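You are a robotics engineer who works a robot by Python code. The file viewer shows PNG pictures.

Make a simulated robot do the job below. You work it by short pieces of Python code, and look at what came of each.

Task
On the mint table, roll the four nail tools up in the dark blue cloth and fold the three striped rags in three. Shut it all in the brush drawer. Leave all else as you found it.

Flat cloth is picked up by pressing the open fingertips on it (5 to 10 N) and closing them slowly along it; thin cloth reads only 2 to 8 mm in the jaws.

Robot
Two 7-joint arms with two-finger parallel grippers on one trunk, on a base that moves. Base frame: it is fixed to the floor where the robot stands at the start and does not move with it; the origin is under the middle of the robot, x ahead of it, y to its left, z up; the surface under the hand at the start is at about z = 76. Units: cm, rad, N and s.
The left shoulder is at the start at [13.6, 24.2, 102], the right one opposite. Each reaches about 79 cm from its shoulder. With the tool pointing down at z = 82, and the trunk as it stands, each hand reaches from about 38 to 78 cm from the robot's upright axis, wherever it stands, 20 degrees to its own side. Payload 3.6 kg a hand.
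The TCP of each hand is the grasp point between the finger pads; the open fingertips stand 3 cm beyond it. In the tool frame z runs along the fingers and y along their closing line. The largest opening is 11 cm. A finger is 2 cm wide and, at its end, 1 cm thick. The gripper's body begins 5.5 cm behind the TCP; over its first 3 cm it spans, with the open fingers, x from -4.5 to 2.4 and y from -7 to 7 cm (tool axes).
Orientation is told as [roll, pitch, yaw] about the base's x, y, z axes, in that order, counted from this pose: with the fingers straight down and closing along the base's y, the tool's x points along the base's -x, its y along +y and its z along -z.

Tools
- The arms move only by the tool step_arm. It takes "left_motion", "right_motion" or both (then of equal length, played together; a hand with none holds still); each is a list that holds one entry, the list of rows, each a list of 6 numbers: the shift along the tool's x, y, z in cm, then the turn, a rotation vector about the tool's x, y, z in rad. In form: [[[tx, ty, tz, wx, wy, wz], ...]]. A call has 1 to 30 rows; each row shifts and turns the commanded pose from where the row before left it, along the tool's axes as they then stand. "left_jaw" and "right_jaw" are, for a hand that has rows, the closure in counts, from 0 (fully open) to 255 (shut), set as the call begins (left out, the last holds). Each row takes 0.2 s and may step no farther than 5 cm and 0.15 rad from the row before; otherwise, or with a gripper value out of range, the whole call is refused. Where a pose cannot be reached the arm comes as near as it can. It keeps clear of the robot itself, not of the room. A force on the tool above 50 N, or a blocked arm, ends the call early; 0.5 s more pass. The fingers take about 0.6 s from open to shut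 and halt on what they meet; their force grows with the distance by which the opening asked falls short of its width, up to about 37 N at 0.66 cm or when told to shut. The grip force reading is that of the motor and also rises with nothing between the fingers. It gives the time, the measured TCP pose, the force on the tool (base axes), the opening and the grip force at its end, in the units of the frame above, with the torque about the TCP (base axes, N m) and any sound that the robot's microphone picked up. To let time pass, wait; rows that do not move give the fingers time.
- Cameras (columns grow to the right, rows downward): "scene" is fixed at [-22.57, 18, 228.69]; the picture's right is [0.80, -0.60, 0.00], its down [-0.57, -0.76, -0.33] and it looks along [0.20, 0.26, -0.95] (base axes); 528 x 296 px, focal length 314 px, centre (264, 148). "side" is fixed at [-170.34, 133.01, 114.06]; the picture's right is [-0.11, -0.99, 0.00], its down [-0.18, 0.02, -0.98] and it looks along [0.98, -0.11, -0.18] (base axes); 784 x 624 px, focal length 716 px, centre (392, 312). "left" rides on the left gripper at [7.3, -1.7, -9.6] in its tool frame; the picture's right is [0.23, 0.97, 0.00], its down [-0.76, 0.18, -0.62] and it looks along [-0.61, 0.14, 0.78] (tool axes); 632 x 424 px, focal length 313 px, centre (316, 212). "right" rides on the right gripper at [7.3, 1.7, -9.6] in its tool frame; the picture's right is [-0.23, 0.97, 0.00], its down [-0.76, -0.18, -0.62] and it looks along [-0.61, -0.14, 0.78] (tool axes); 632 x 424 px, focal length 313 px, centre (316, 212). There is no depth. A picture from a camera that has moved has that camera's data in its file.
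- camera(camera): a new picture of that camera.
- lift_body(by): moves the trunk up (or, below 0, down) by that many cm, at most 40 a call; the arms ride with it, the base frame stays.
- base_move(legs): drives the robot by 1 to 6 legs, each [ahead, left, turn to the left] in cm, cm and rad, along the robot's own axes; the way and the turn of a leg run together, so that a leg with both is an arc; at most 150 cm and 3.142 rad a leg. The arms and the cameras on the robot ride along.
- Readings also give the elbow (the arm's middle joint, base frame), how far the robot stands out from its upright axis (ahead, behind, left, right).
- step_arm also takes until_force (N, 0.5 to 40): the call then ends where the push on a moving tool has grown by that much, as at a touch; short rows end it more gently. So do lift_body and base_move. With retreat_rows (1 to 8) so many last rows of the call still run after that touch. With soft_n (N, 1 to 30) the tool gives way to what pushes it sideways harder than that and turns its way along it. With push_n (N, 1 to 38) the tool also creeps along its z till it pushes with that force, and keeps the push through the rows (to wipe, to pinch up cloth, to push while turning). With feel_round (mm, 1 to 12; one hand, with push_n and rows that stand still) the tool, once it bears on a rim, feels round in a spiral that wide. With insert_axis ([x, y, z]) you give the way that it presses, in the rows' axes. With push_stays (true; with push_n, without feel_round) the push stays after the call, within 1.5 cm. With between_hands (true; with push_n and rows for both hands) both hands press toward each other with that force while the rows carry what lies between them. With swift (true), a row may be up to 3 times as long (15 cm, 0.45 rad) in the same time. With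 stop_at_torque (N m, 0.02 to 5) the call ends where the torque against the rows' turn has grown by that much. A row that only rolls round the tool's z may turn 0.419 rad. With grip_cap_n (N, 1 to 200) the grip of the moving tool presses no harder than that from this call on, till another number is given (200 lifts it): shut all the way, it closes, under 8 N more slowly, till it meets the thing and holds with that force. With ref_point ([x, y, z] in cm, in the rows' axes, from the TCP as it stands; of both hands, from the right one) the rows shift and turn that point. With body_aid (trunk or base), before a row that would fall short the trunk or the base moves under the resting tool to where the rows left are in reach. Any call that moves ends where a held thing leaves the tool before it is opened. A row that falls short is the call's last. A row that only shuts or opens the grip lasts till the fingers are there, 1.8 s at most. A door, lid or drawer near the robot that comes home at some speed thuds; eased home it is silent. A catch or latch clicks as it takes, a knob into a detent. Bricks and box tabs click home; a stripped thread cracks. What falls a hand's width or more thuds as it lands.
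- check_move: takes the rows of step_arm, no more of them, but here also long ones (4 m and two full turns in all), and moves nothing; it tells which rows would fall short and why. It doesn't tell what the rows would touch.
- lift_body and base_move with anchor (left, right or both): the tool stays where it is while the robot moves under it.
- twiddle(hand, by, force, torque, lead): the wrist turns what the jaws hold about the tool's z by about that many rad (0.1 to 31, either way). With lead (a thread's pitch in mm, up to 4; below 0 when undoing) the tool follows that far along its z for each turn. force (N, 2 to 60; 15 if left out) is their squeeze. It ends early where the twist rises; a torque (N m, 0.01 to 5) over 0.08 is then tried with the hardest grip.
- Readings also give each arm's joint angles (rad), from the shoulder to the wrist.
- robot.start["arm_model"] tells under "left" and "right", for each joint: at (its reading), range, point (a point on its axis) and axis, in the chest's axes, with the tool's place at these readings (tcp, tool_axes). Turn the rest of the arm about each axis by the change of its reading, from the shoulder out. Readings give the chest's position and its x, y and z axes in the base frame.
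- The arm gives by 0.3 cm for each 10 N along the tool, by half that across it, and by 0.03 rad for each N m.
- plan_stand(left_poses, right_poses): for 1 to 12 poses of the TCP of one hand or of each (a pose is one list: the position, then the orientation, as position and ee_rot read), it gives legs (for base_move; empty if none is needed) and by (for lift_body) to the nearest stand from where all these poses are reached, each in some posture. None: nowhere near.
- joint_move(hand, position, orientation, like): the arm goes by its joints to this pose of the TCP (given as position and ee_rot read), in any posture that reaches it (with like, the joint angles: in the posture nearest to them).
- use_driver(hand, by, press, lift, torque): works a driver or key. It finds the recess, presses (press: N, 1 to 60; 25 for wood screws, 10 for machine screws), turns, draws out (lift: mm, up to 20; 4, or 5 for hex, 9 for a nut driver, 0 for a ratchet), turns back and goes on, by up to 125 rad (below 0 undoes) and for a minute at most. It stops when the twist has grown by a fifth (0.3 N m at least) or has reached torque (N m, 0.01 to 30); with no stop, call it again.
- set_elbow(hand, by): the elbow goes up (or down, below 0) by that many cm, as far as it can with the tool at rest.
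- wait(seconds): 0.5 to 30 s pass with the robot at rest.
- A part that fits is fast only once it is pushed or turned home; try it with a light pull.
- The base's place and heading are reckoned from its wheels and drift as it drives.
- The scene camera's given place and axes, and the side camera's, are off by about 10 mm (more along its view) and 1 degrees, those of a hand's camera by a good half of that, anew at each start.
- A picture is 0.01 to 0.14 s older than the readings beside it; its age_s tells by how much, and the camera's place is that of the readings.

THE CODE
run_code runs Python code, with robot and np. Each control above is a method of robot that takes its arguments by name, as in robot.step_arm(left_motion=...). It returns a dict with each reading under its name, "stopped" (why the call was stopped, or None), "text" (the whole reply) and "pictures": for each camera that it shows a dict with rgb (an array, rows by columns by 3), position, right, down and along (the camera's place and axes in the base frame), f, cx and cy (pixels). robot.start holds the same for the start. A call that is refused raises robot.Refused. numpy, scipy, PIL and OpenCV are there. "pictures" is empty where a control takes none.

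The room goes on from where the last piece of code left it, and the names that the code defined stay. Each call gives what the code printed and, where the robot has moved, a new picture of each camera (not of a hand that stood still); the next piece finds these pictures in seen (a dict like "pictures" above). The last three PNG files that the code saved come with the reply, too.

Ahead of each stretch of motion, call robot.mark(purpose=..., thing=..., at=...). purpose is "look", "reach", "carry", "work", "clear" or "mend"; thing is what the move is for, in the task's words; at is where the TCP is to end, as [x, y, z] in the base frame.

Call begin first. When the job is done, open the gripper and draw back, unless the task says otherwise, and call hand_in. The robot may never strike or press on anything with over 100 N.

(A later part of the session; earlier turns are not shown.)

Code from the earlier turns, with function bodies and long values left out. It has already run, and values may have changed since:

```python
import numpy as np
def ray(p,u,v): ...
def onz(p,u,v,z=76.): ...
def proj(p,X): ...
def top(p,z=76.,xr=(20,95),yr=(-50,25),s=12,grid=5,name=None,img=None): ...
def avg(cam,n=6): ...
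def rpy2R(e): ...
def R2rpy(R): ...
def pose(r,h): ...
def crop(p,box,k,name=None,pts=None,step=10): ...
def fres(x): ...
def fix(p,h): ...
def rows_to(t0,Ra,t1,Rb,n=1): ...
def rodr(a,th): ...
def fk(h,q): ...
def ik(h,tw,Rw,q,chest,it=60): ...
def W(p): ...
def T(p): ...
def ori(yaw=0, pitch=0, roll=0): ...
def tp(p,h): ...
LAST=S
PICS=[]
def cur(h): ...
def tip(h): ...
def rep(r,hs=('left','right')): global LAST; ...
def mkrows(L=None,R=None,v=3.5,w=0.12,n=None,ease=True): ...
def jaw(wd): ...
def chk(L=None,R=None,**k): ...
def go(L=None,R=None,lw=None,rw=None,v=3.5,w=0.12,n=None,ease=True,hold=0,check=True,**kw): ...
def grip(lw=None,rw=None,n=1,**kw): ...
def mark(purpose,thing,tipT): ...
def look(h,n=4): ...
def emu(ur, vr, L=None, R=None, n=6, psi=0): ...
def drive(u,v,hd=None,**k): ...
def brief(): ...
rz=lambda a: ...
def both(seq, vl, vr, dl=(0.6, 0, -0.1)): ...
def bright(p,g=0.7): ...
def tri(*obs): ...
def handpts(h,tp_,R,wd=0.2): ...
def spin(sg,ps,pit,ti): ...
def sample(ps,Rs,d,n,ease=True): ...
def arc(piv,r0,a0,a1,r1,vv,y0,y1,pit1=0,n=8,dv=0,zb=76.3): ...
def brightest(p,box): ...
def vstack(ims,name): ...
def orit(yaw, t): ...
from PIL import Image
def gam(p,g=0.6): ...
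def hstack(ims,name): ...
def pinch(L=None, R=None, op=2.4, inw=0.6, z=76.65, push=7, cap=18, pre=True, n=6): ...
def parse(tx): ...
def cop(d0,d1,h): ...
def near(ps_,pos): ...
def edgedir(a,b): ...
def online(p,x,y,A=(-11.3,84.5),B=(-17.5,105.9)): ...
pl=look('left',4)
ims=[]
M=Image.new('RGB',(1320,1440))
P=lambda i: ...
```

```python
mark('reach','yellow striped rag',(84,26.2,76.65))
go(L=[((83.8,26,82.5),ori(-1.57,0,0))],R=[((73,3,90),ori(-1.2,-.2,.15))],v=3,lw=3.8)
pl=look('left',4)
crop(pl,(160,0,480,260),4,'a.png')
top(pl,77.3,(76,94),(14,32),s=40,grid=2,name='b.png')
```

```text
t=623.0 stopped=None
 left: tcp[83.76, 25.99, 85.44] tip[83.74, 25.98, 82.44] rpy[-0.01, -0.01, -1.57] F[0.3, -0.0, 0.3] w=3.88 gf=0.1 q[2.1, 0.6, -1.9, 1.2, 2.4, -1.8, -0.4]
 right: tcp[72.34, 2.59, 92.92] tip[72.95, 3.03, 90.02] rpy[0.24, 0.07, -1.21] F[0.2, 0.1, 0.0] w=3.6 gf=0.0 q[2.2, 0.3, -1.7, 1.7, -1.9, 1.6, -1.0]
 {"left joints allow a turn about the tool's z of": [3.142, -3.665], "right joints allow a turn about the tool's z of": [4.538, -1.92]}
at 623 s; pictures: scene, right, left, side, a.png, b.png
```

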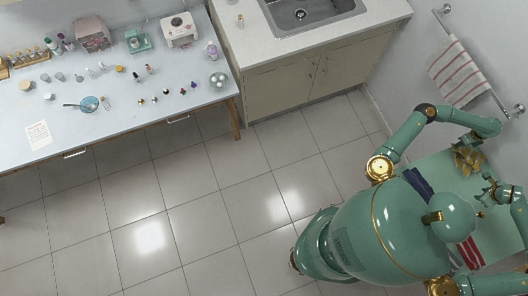

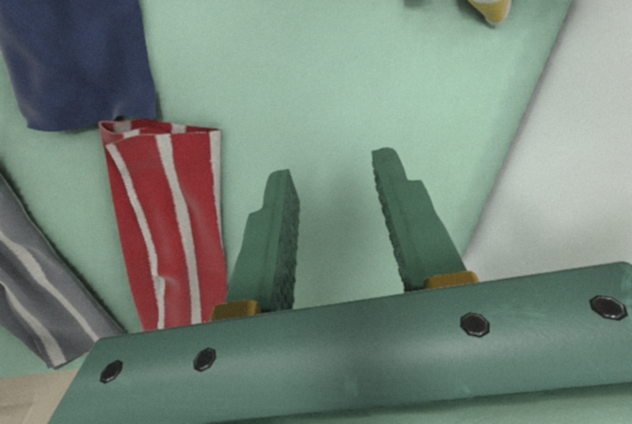

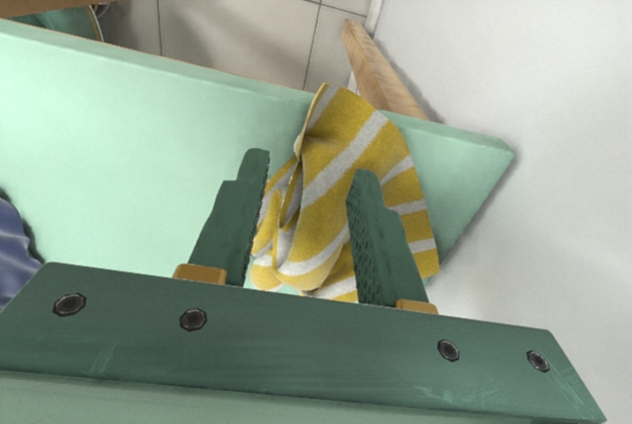

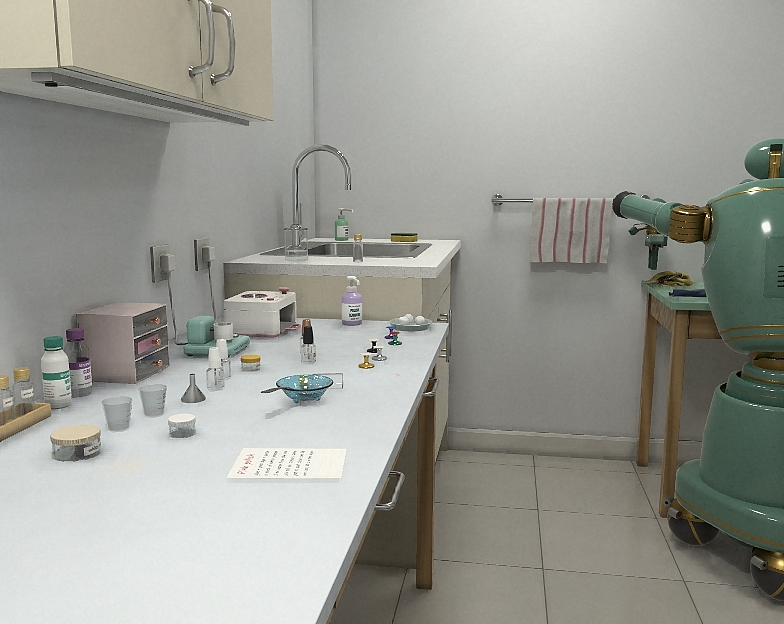

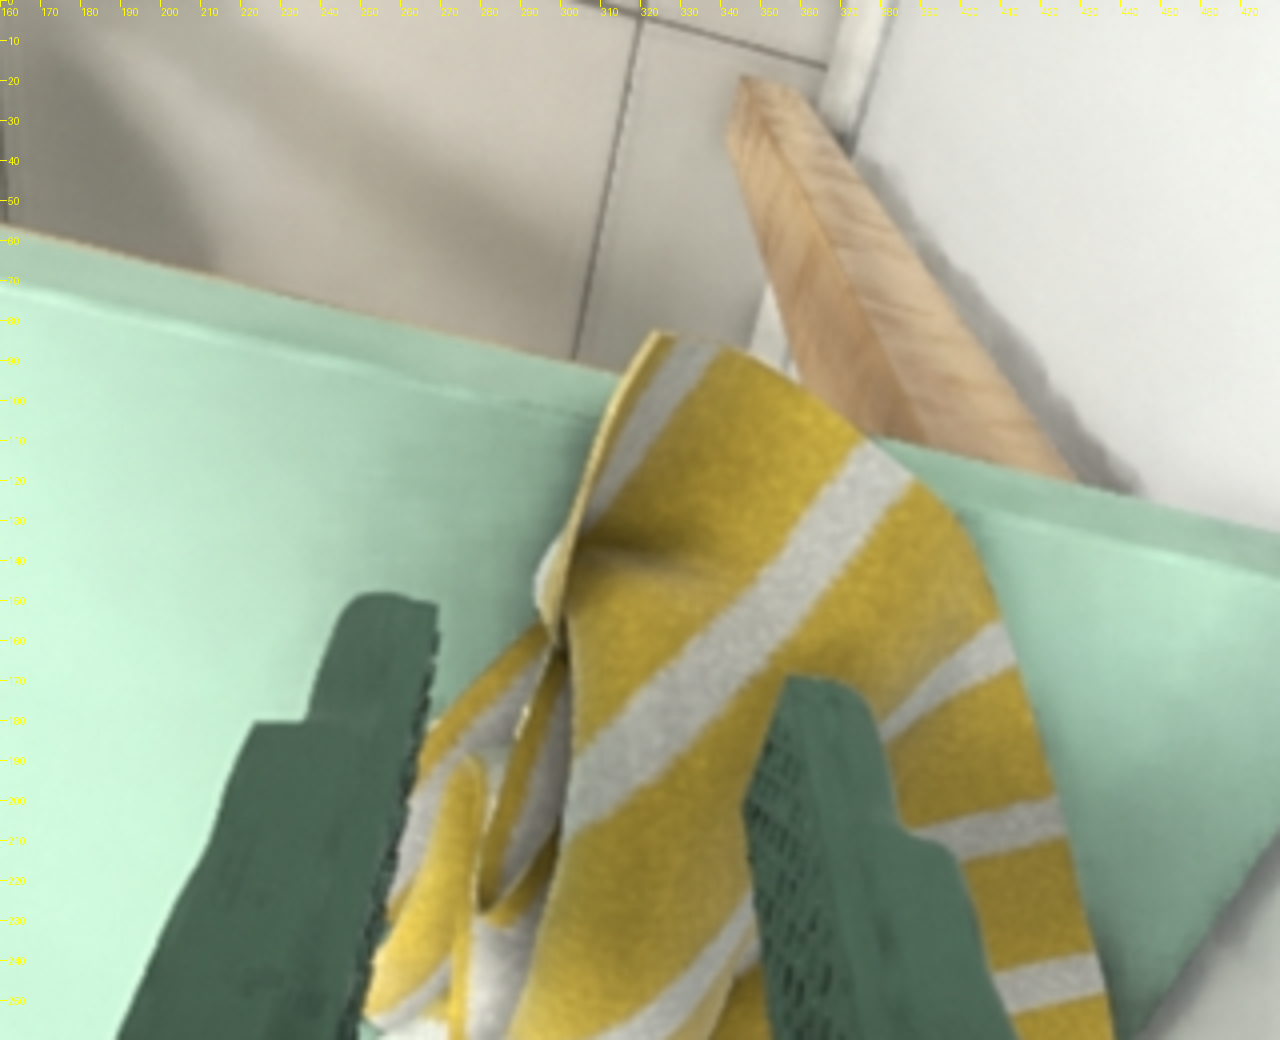

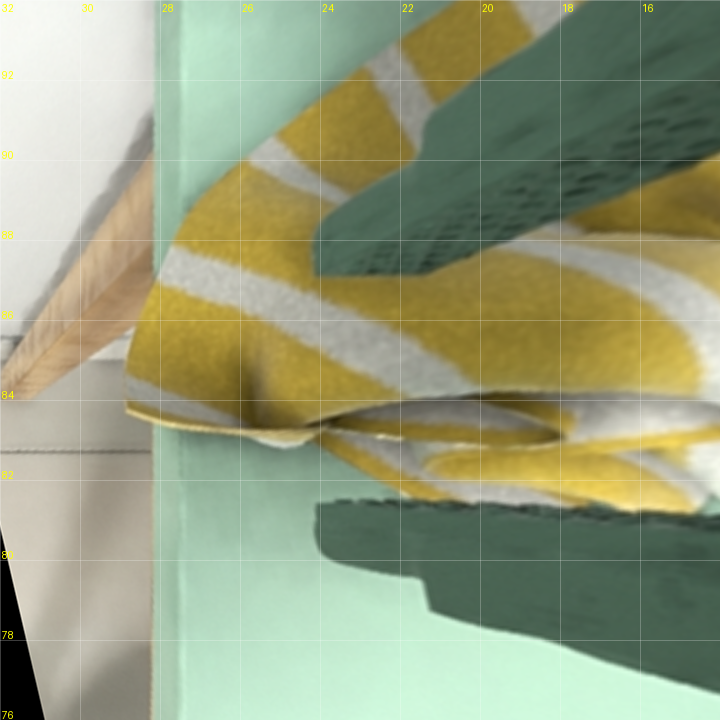

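```python
pinch(L=((83.8,26.9),ori(-1.57,0,0),(1,0)),op=2.6,inw=0.0001,push=4,pre=True,n=4)
r=robot.wait(seconds=0.5); rep(r,['left'])
pl=look('left',3)
crop(pl,(160,0,480,260),4,'a.png')
```

```text
t=624.2 stopped=None
 left: tcp[83.89, 26.95, 79.71] tip[83.9, 26.95, 76.71] rpy[0.0, 0.0, -1.57] F[0.3, 0.3, 0.7] w=2.57 gf=0.1 q[2.0, 0.6, -1.9, 1.2, 2.2, -1.7, -0.4]
 {"left joints allow a turn about the tool's z of": [2.793, -3.665]}
t=625.1 stopped=None
 left: tcp[83.86, 26.94, 79.41] tip[83.88, 26.95, 76.41] rpy[0.0, 0.0, -1.58] F[0.5, -0.2, 3.6] w=2.57 gf=0.1 q[2.0, 0.6, -1.9, 1.2, 2.2, -1.6, -0.4]
 {'left_mean force': [0.48, 0.13, 1.32], 'right_mean force': [0.31, 0.22, 0.19], "left joints allow a turn about the tool's z of": [2.793, -3.665]}
t=627.8 stopped=None
 left: tcp[83.85, 26.94, 79.42] tip[83.88, 26.97, 76.42] rpy[0.01, 0.01, -1.58] F[1.1, 1.7, 4.2] w=0.19 gf=19.6 q[2.0, 0.6, -1.9, 1.2, 2.2, -1.6, -0.4]
 {'left_mean force': [0.88, 1.56, 4.04], 'right_mean force': [0.34, 0.22, 0.17], "left joints allow a turn about the tool's z of": [2.793, -3.665]}
t=628.3 stopped=None
 left: tcp[83.85, 26.94, 79.42] tip[83.88, 26.97, 76.42] rpy[0.01, 0.01, -1.58] F[1.0, 1.7, 4.2] w=0.19 gf=18.6 q[2.0, 0.6, -1.9, 1.2, 2.2, -1.6, -0.4]
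 {'left_mean force': [1.52, 1.49, 3.95], 'right_mean force': [0.31, 0.21, 0.2]}
at 628 s; pictures: scene, left, side, a.png
```

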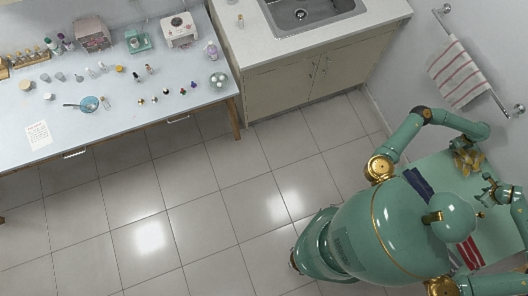

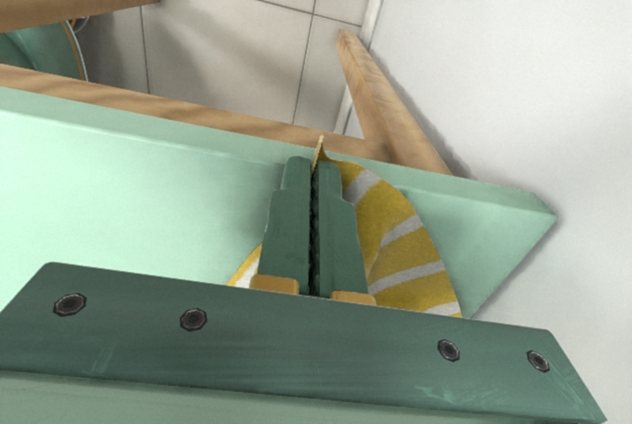

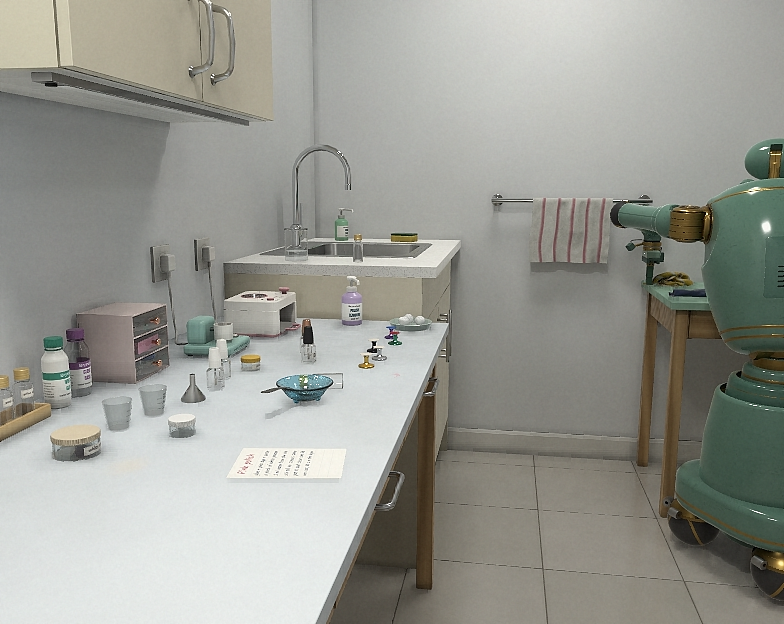

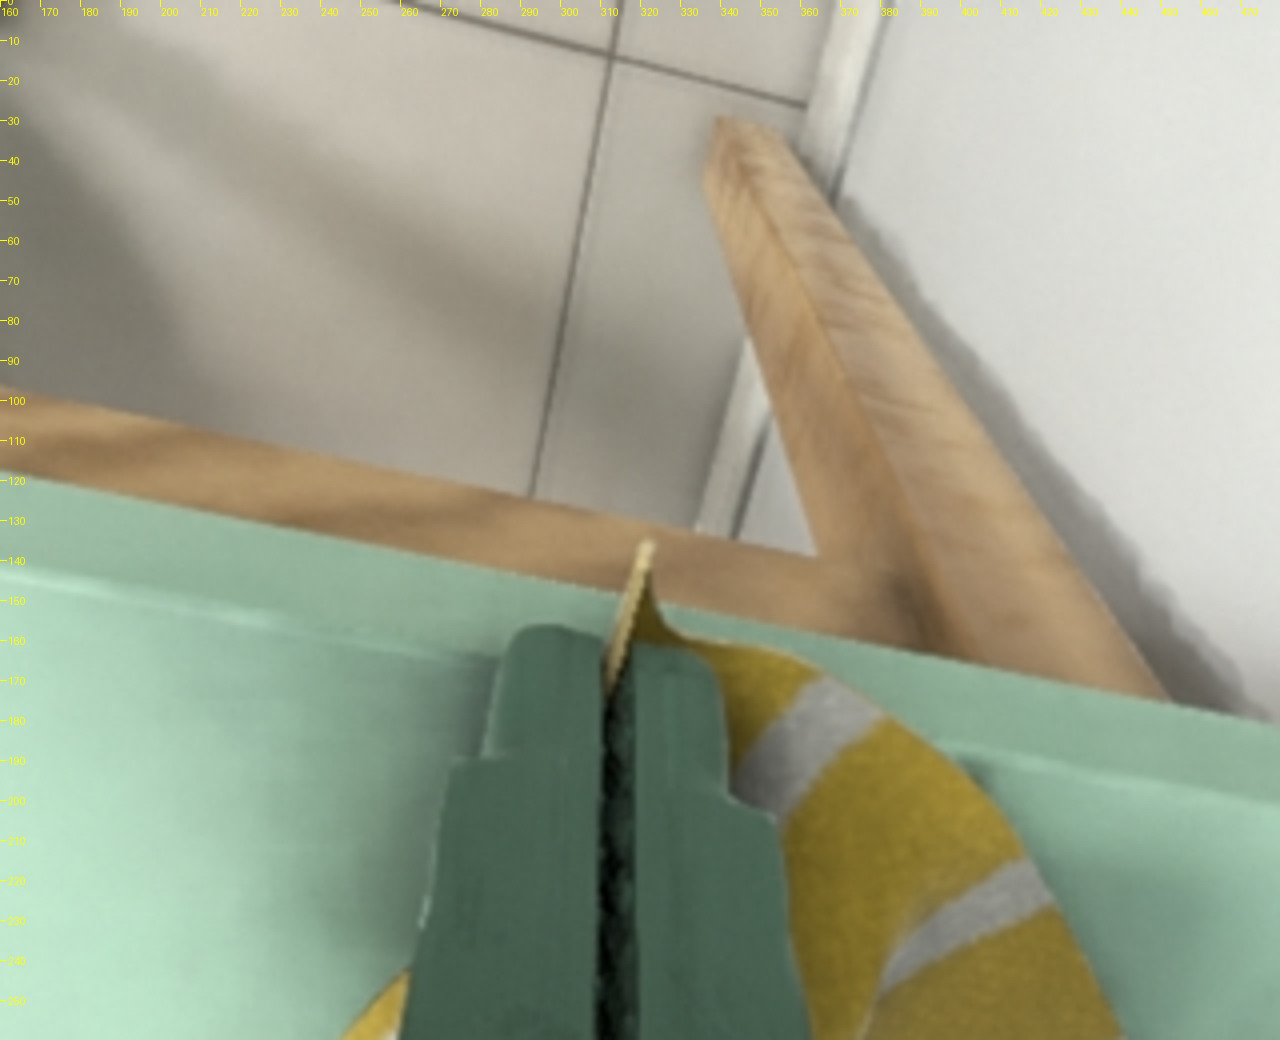

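```python
for p in [(82.9,17.9),(80,15),(78,12),(77,8)]:
    for pit,rol in[(0,0),(0,.3)]:
        print(p,rol,chk(L=[((80,36,92),ori(-1.57,0,-.4))],R=[((*p,76.6),ori(-1.28,pit,rol))],v=4.5)[:220])
```

```text
(82.9, 17.9) 0 6 rows: right hand would fall short: row 5, 6 (row 5: joint 2 at its end (1 is at the shoulder); short by 3.4 cm and 0.035 rad; no clear posture reaches the last pose from here; it does with the base 7.1 cm ahead and 7.1
(82.9, 17.9) 0.3 6 rows: right hand would fall short: row 6 (row 6: joint 2 at its end (1 is at the shoulder); short by 1.4 cm and 0.017 rad; the last pose is in reach with the trunk moved by -5.0 cm; with body_aid the robot looks for a 
(80, 15) 0 6 rows: right hand would fall short: row 6 (row 6: joint 2 at its end (1 is at the shoulder); short by 1.3 cm and 0.017 rad; the last pose is in reach with the trunk moved by -5.0 cm; with body_aid the robot looks for a 
(80, 15) 0.3 6 rows: every row is in reach
(78, 12) 0 6 rows: every row is in reach
(78, 12) 0.3 6 rows: every row is in reach
(77, 8) 0 6 rows: every row is in reach
(77, 8) 0.3 6 rows: every row is in reach
at 628 s; pictures: scene, side
```

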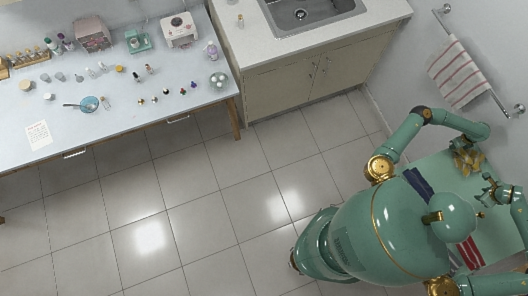

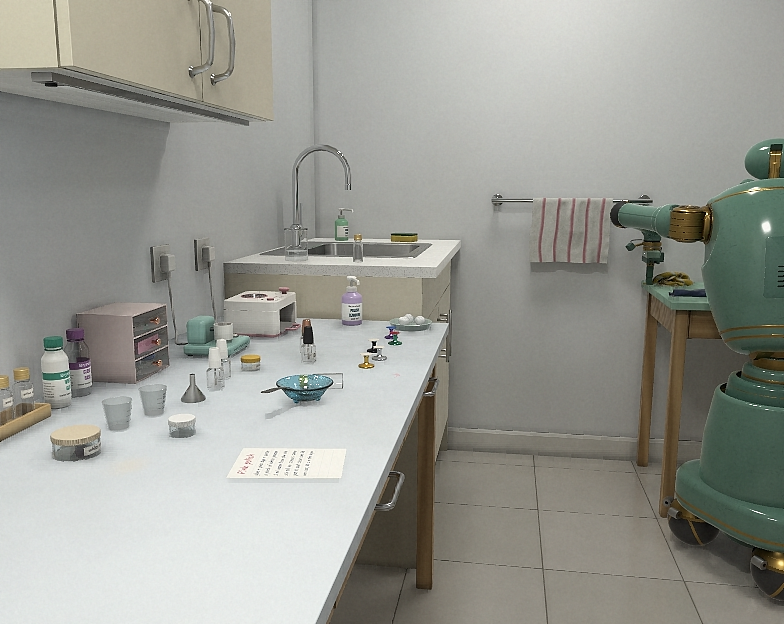

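```python
Lp=[((82,26,88),ori(-1.57,-.1,.1)),((78,20,100),ori(-1.57,-.3,.35)),((76,17,104.5),ori(-1.57,-.35,.45))]
Rp=[((72,0,90),ori(-1.2,-.2,.3)),((71,-3,88.5),ori(-.9,-.3,.5)),((70.5,-4,88),ori(-.8,-.35,.6))]
print(chk(L=Lp,R=Rp,v=3))
print(chk(L=Lp,R=[((71,-3,88),ori(-4.4,-.2,.7))],v=3))
```

```text
12 rows: every row is in reach
26 rows: right hand would fall short: row 22, 23, 24, 25 (row 22: joint 7 at its end (1 is at the shoulder); short by 0.3 cm and 0.122 rad; another posture of the arm reaches the last pose; with body_aid the robot looks for a place from which the rows are in reach)
at 628 s; pictures: scene, side
```

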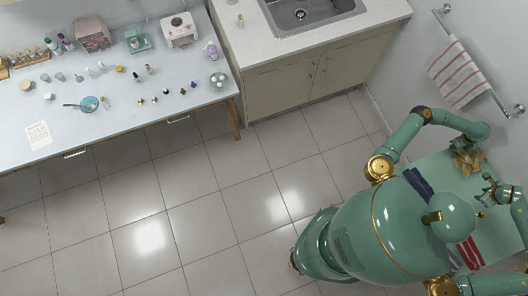

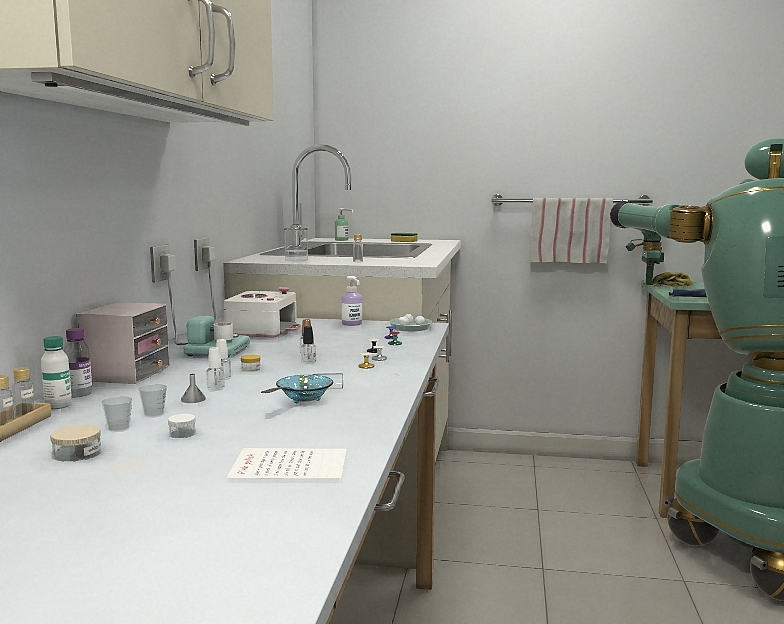

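```python
mark('work','yellow striped rag',(76,17,104.5))
Rp=[((70,0,90),ori(-.9,-.3,.3)),((68,-1,88.5),ori(-.4,-.5,.55)),((67.5,-1,88),ori(-.1,-.6,.75))]
go(L=Lp,R=Rp,v=3)
robot.wait(seconds=0.6)
pl=look('left',3); pr=look('right',3); ps=look('scene',3); pd=look('side',3)
hstack([Image.fromarray(pl['rgb']),Image.fromarray(pr['rgb'])],'a.png')
hstack([crop(ps,(420,120,528,230),6),crop(pd,(630,190,740,300),6)],'c.png')
```

```text
t=631.5 stopped=None
 left: tcp[75.2, 15.81, 107.06] tip[76.19, 17.03, 104.5] rpy[0.34, 0.45, -1.57] F[-0.3, 0.1, -0.8] w=0.19 gf=18.9 q[2.7, 0.3, -2.0, 1.5, 2.6, -2.1, 0.1]
 right: tcp[65.76, -2.73, 89.88] tip[67.45, -1.05, 88.06] rpy[0.87, -0.35, -0.51] F[1.4, 1.3, 0.8] w=3.6 gf=0.1 q[2.1, 0.8, -1.8, 2.5, -2.7, 1.1, -1.1]
 {"left joints allow a turn about the tool's z of": [3.665, -3.142], "right joints allow a turn about the tool's z of": [4.712, -2.443]}
at 636 s; pictures: scene, right, left, side, a.png, c.png
```

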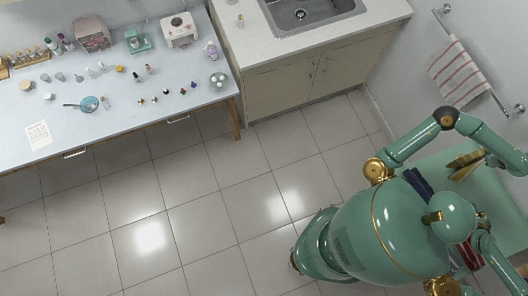

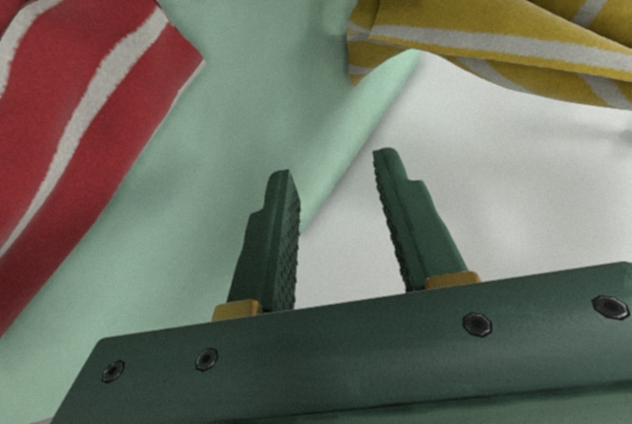

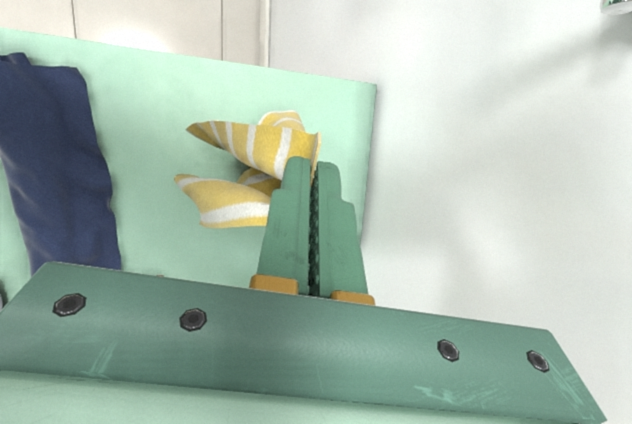

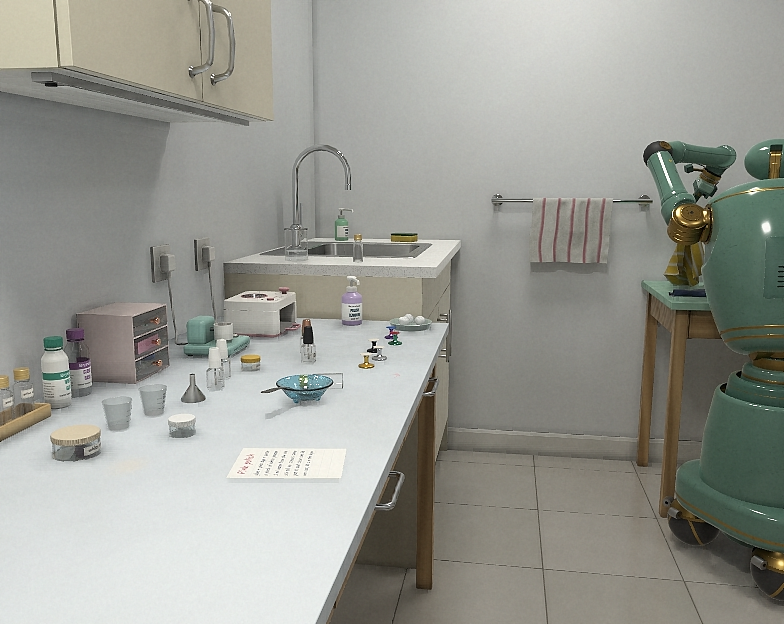

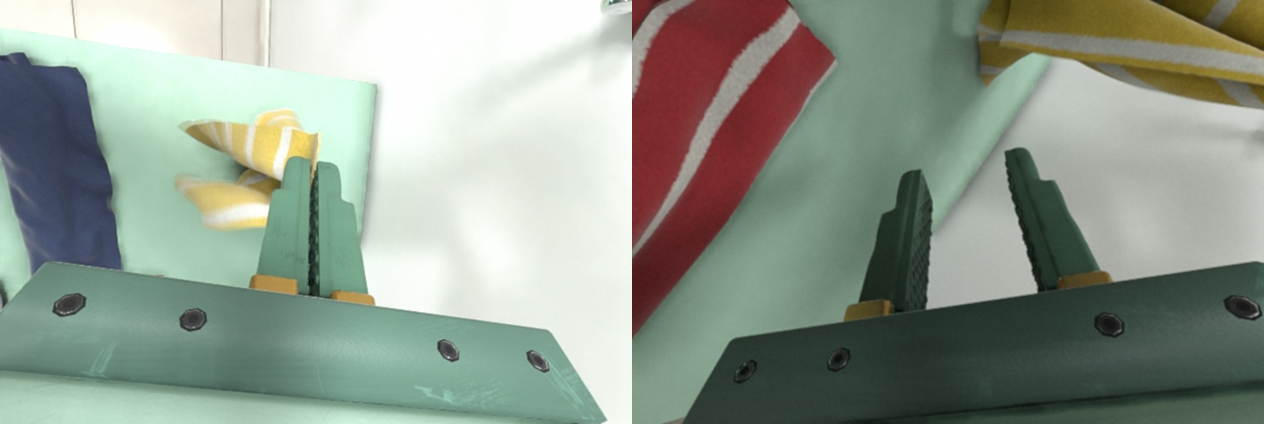

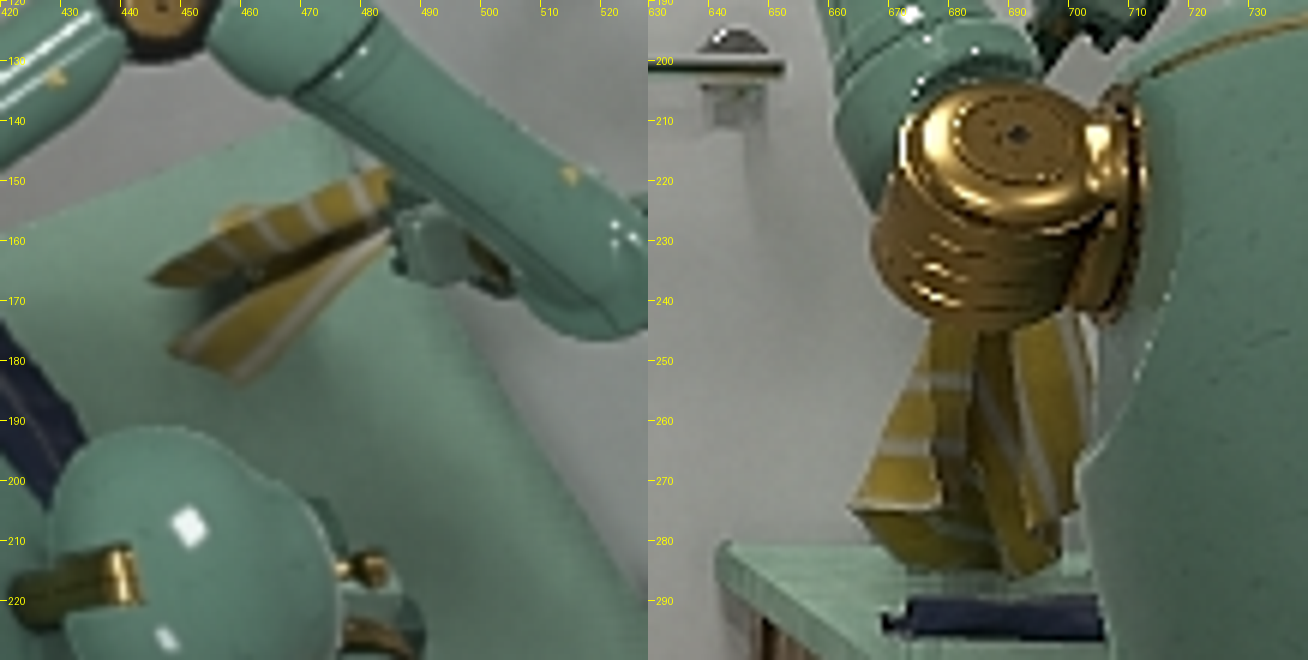

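```python
robot.wait(seconds=3)
pl=look('left',5); pr=look('right',5); ps=look('scene',4); pd=look('side',3)
crop(pl,(150,90,330,250),6,'a.png')
crop(gam(pr),(320,0,632,130),4,'b.png')
hstack([crop(ps,(430,130,510,200),8),crop(pd,(650,230,720,300),8)],'c.png')
```

```text
at 639 s; pictures: scene, side, a.png, b.png, c.png
```

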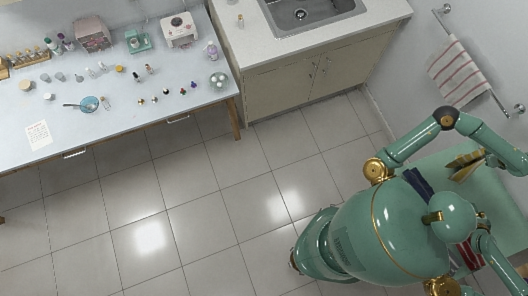

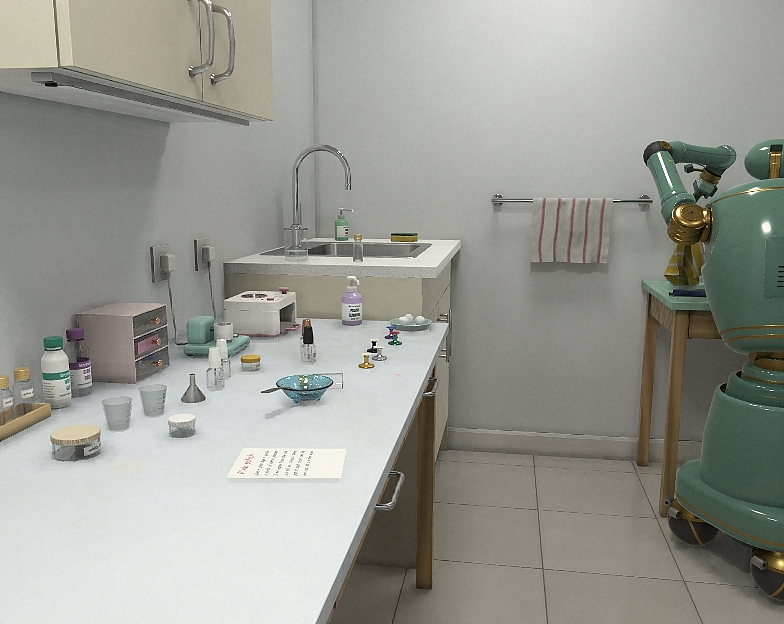

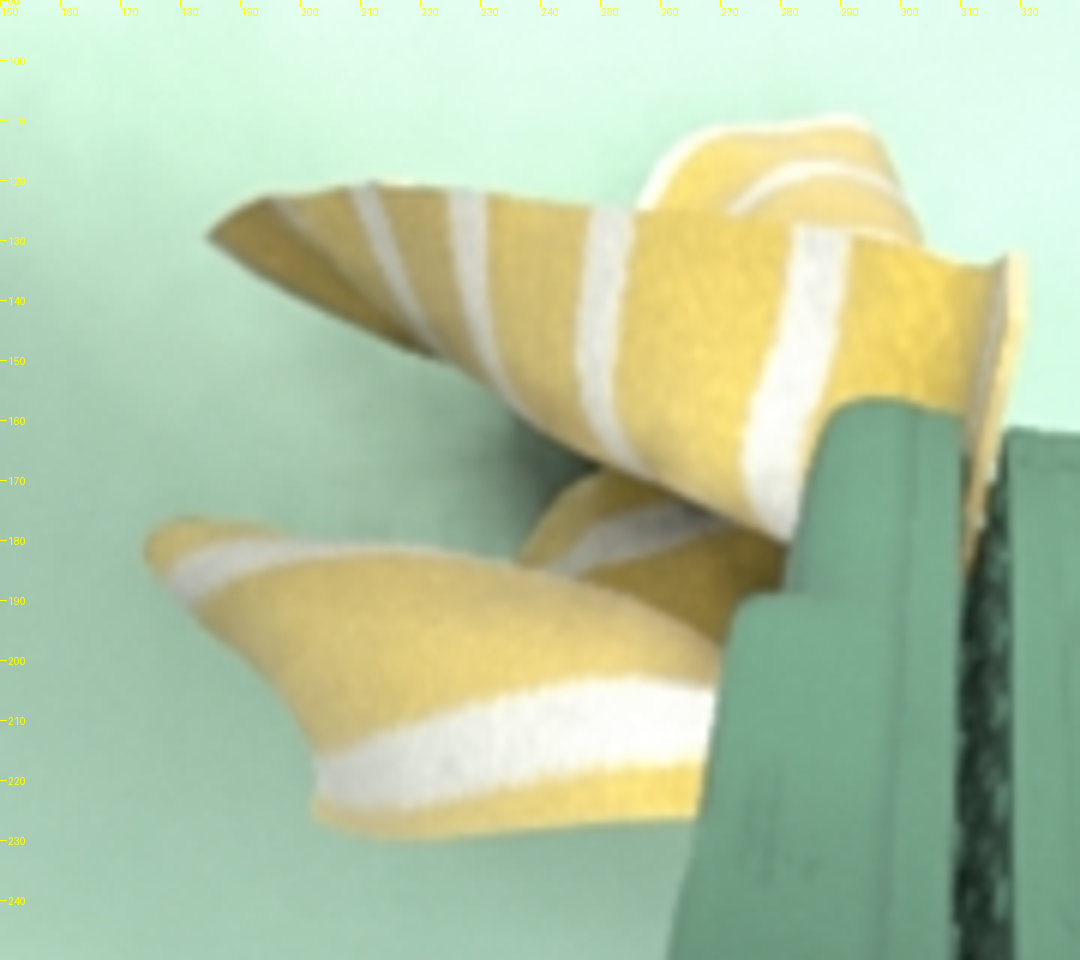

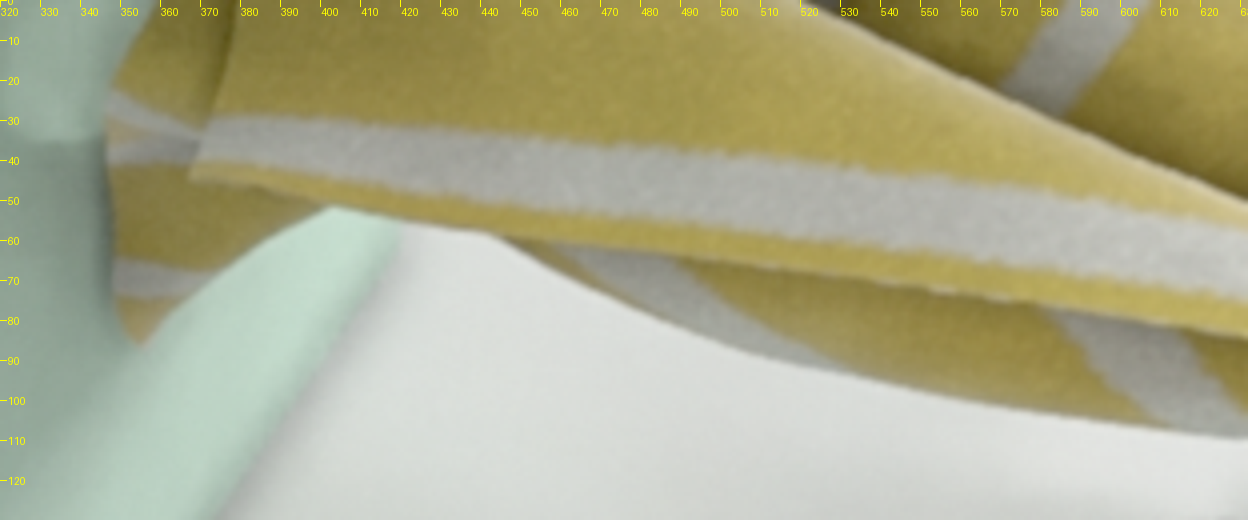

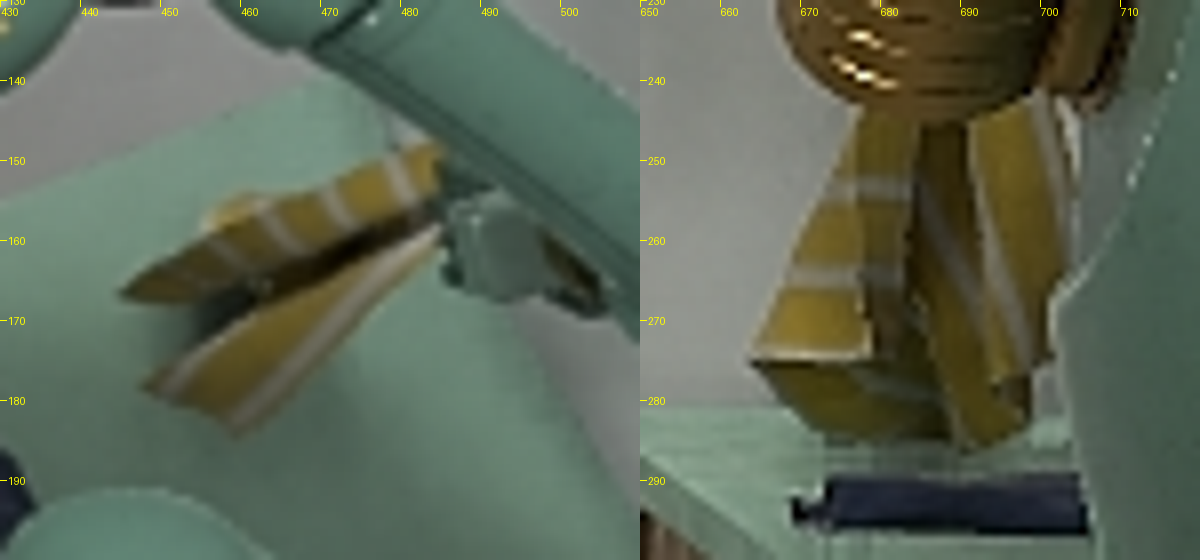

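```python
print('A',tri((pl,202,226),(pr,367,44)))
print('stripe inner',tri((pl,202.5,216),(pr,372,30)))
# side edge and hem directions
print('side',edgedir((pl,(202,226),(196,203)),(pr,(367,44),(378,2))))
print('hem',edgedir((pl,(205,228),(240,229)),(pr,(367,44),(440,58))))
for q in [(196,203),(185,193),(175,182)]:
    best=min([(max(tri((pl,*q),(pr,372+(30-y)*.22,y))[1]),y) for y in np.arange(-60,40,1.)]); y=best[1]
    print(q,best,tri((pl,*q),(pr,372+(30-y)*.22,y)))
for x in (420,480,540):
    y=44+(x-367)*.15
    best=min([(max(tri((pl,xx,229.5-abs(xx-218)*.06),(pr,x,y))[1]),xx) for xx in np.arange(203,300,1.)]); xx=best[1]
    print(x,best,tri((pl,xx,229.5-abs(xx-218)*.06),(pr,x,y)))
print('scene',tri((pl,202,226),(ps,459.5,184.5)),tri((pl,175,182),(ps,447.5,178.5)),tri((pl,185,129),(ps,445,166.5)))
```

```text
A (array([72.32,  8.64, 82.82]), [0.39, 0.39])
stripe inner (array([72.37,  9.71, 82.5 ]), [0.43, 0.43])
side [-0.19670005  0.93920331 -0.28143602]
hem [0.161966   0.27885314 0.94657696]
(196, 203) (0.01, np.float64(20.0)) (array([72.07, 10.77, 82.09]), [0.01, 0.01])
(185, 193) (0.01, np.float64(-8.0)) (array([70.99, 11.9 , 81.97]), [0.01, 0.01])
(175, 182) (0.0, np.float64(-36.0)) (array([70.06, 13.06, 81.78]), [0.0, 0.0])
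420 (0.31, np.float64(203.0)) (array([72.26,  9.39, 86.33]), [0.31, 0.31])
480 (0.09, np.float64(203.0)) (array([72.19, 10.31, 89.77]), [0.09, 0.09])
540 (0.0, np.float64(207.0)) (array([72.36, 11.18, 92.84]), [0.0, 0.0])
scene (array([72.75,  7.48, 80.19]), [0.04, 0.04]) (array([70.07, 12.29, 78.43]), [0.2, 0.2]) (array([71.32, 18.14, 79.83]), [0.41, 0.41])
at 639 s; pictures: none, as the robot has not moved
```

```python
Rr=ori(-1.57,0,1.1)
Rp=[((71,1.5,88),ori(-1.0,-.25,.95)),((71.9,6.0,86.2),Rr)]
print(chk(R=Rp+[((71.9,11.3,83.5),Rr)],v=3))
mark('reach','yellow striped rag',(71.9,11.3,83.5))
go(R=Rp,v=3,rw=3.2)
pl=look('left',3); pr=look('right',3)
crop(gam(pr),(170,20,490,280),4,'a.png',pts=proj(pr,[np.array([71.9,11.3,83.5])+s*Rr[:,1]+x*Rr[:,0] for s in(-1.6,1.6) for x in(-1,1)])[0])
crop(pl,(100,90,330,320),4,'b.png')
```

```text
18 rows: every row is in reach
t=643.1 stopped=None
 right: tcp[71.98, 3.36, 87.57] tip[71.98, 6.04, 86.21] rpy[0.01, 1.1, -1.56] F[0.7, 1.9, 0.0] w=3.19 gf=0.1 q[1.7, 0.7, -1.4, 1.8, -1.3, 0.8, -1.0]
 {"right joints allow a turn about the tool's z of": [5.411, -1.92]}
at 643 s; pictures: scene, right, side, a.png, b.png
```

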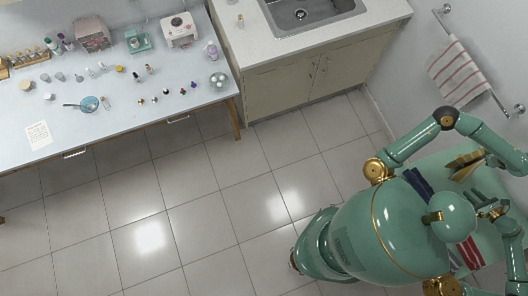

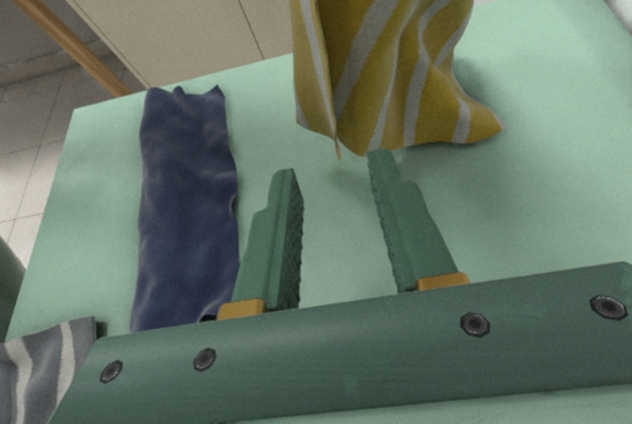

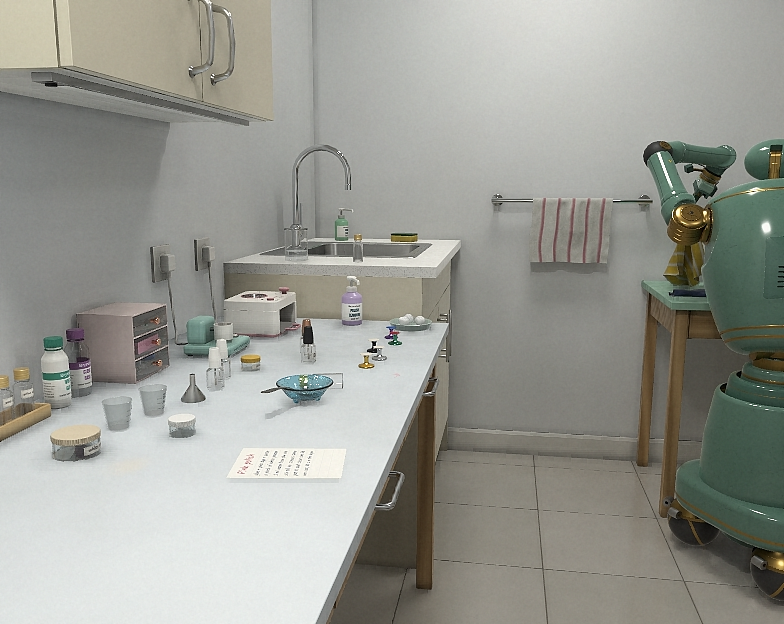

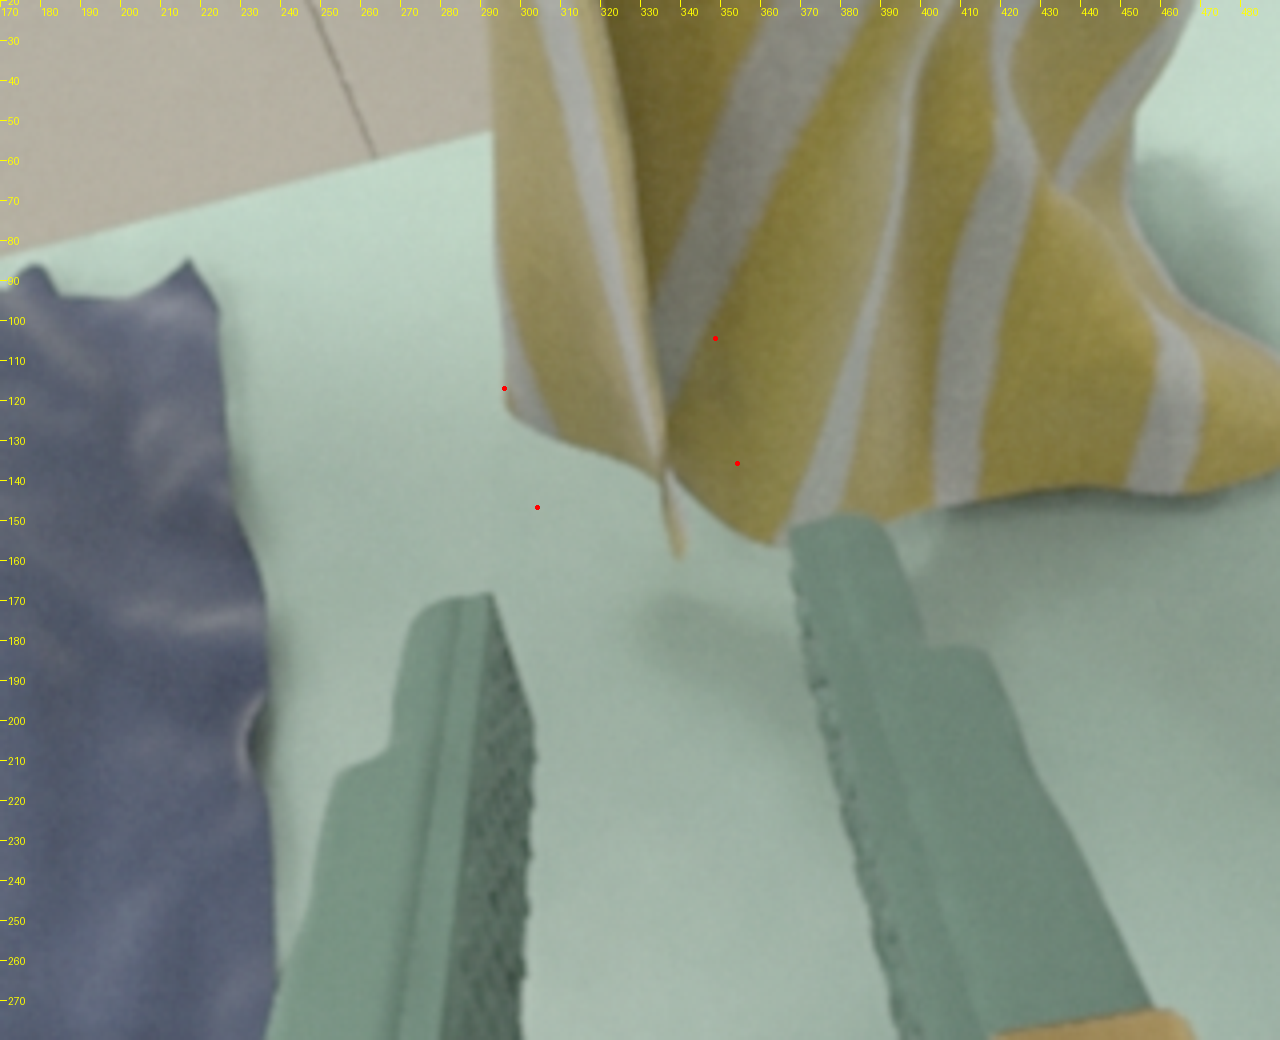

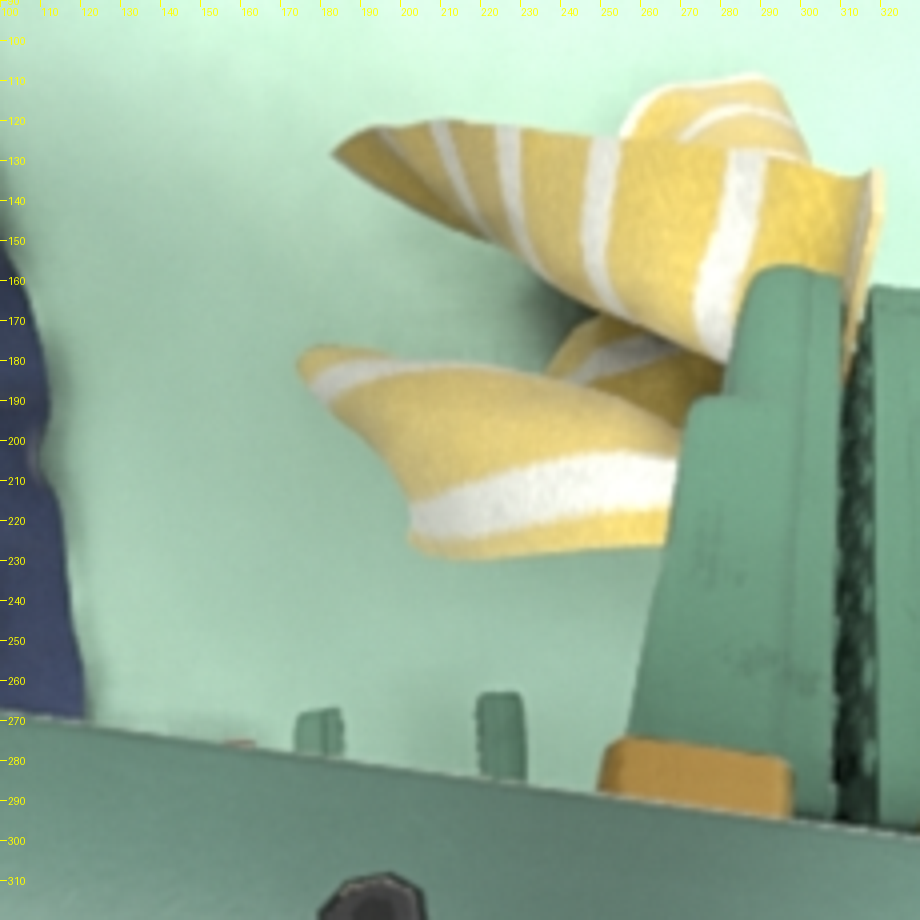

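```python
pro=[p for h,p in PICS if h=='right'][-2]
A,e=tri((pro,367,44),(pr,339.5,159)); print(A,e, tri((pl,202,225),(pr,339.5,159)))
tgt=A+np.array([-.15,2.6,0.9]); print(tgt)
go(R=[(tgt,Rr)],v=1.6)
pl=look('left',3); pr=look('right',3)
hstack([crop(gam(pr),(220,40,440,280),3),crop(pl,(120,110,330,320),3)],'a.png')
```

```text
[72.4   9.28 82.56] [0.13, 0.13] (array([72.47,  8.69, 83.66]), [0.06, 0.06])
[72.25 11.88 83.46]
t=644.7 stopped=None
 right: tcp[72.3, 9.2, 84.68] tip[72.3, 11.87, 83.32] rpy[-0.01, 1.1, -1.58] F[1.0, 1.5, 0.3] w=3.19 gf=0.1 q[1.6, 0.5, -1.5, 1.7, -1.4, 0.7, -0.9]
 {"right joints allow a turn about the tool's z of": [5.585, -2.094]}
at 645 s; pictures: scene, right, side, a.png
```

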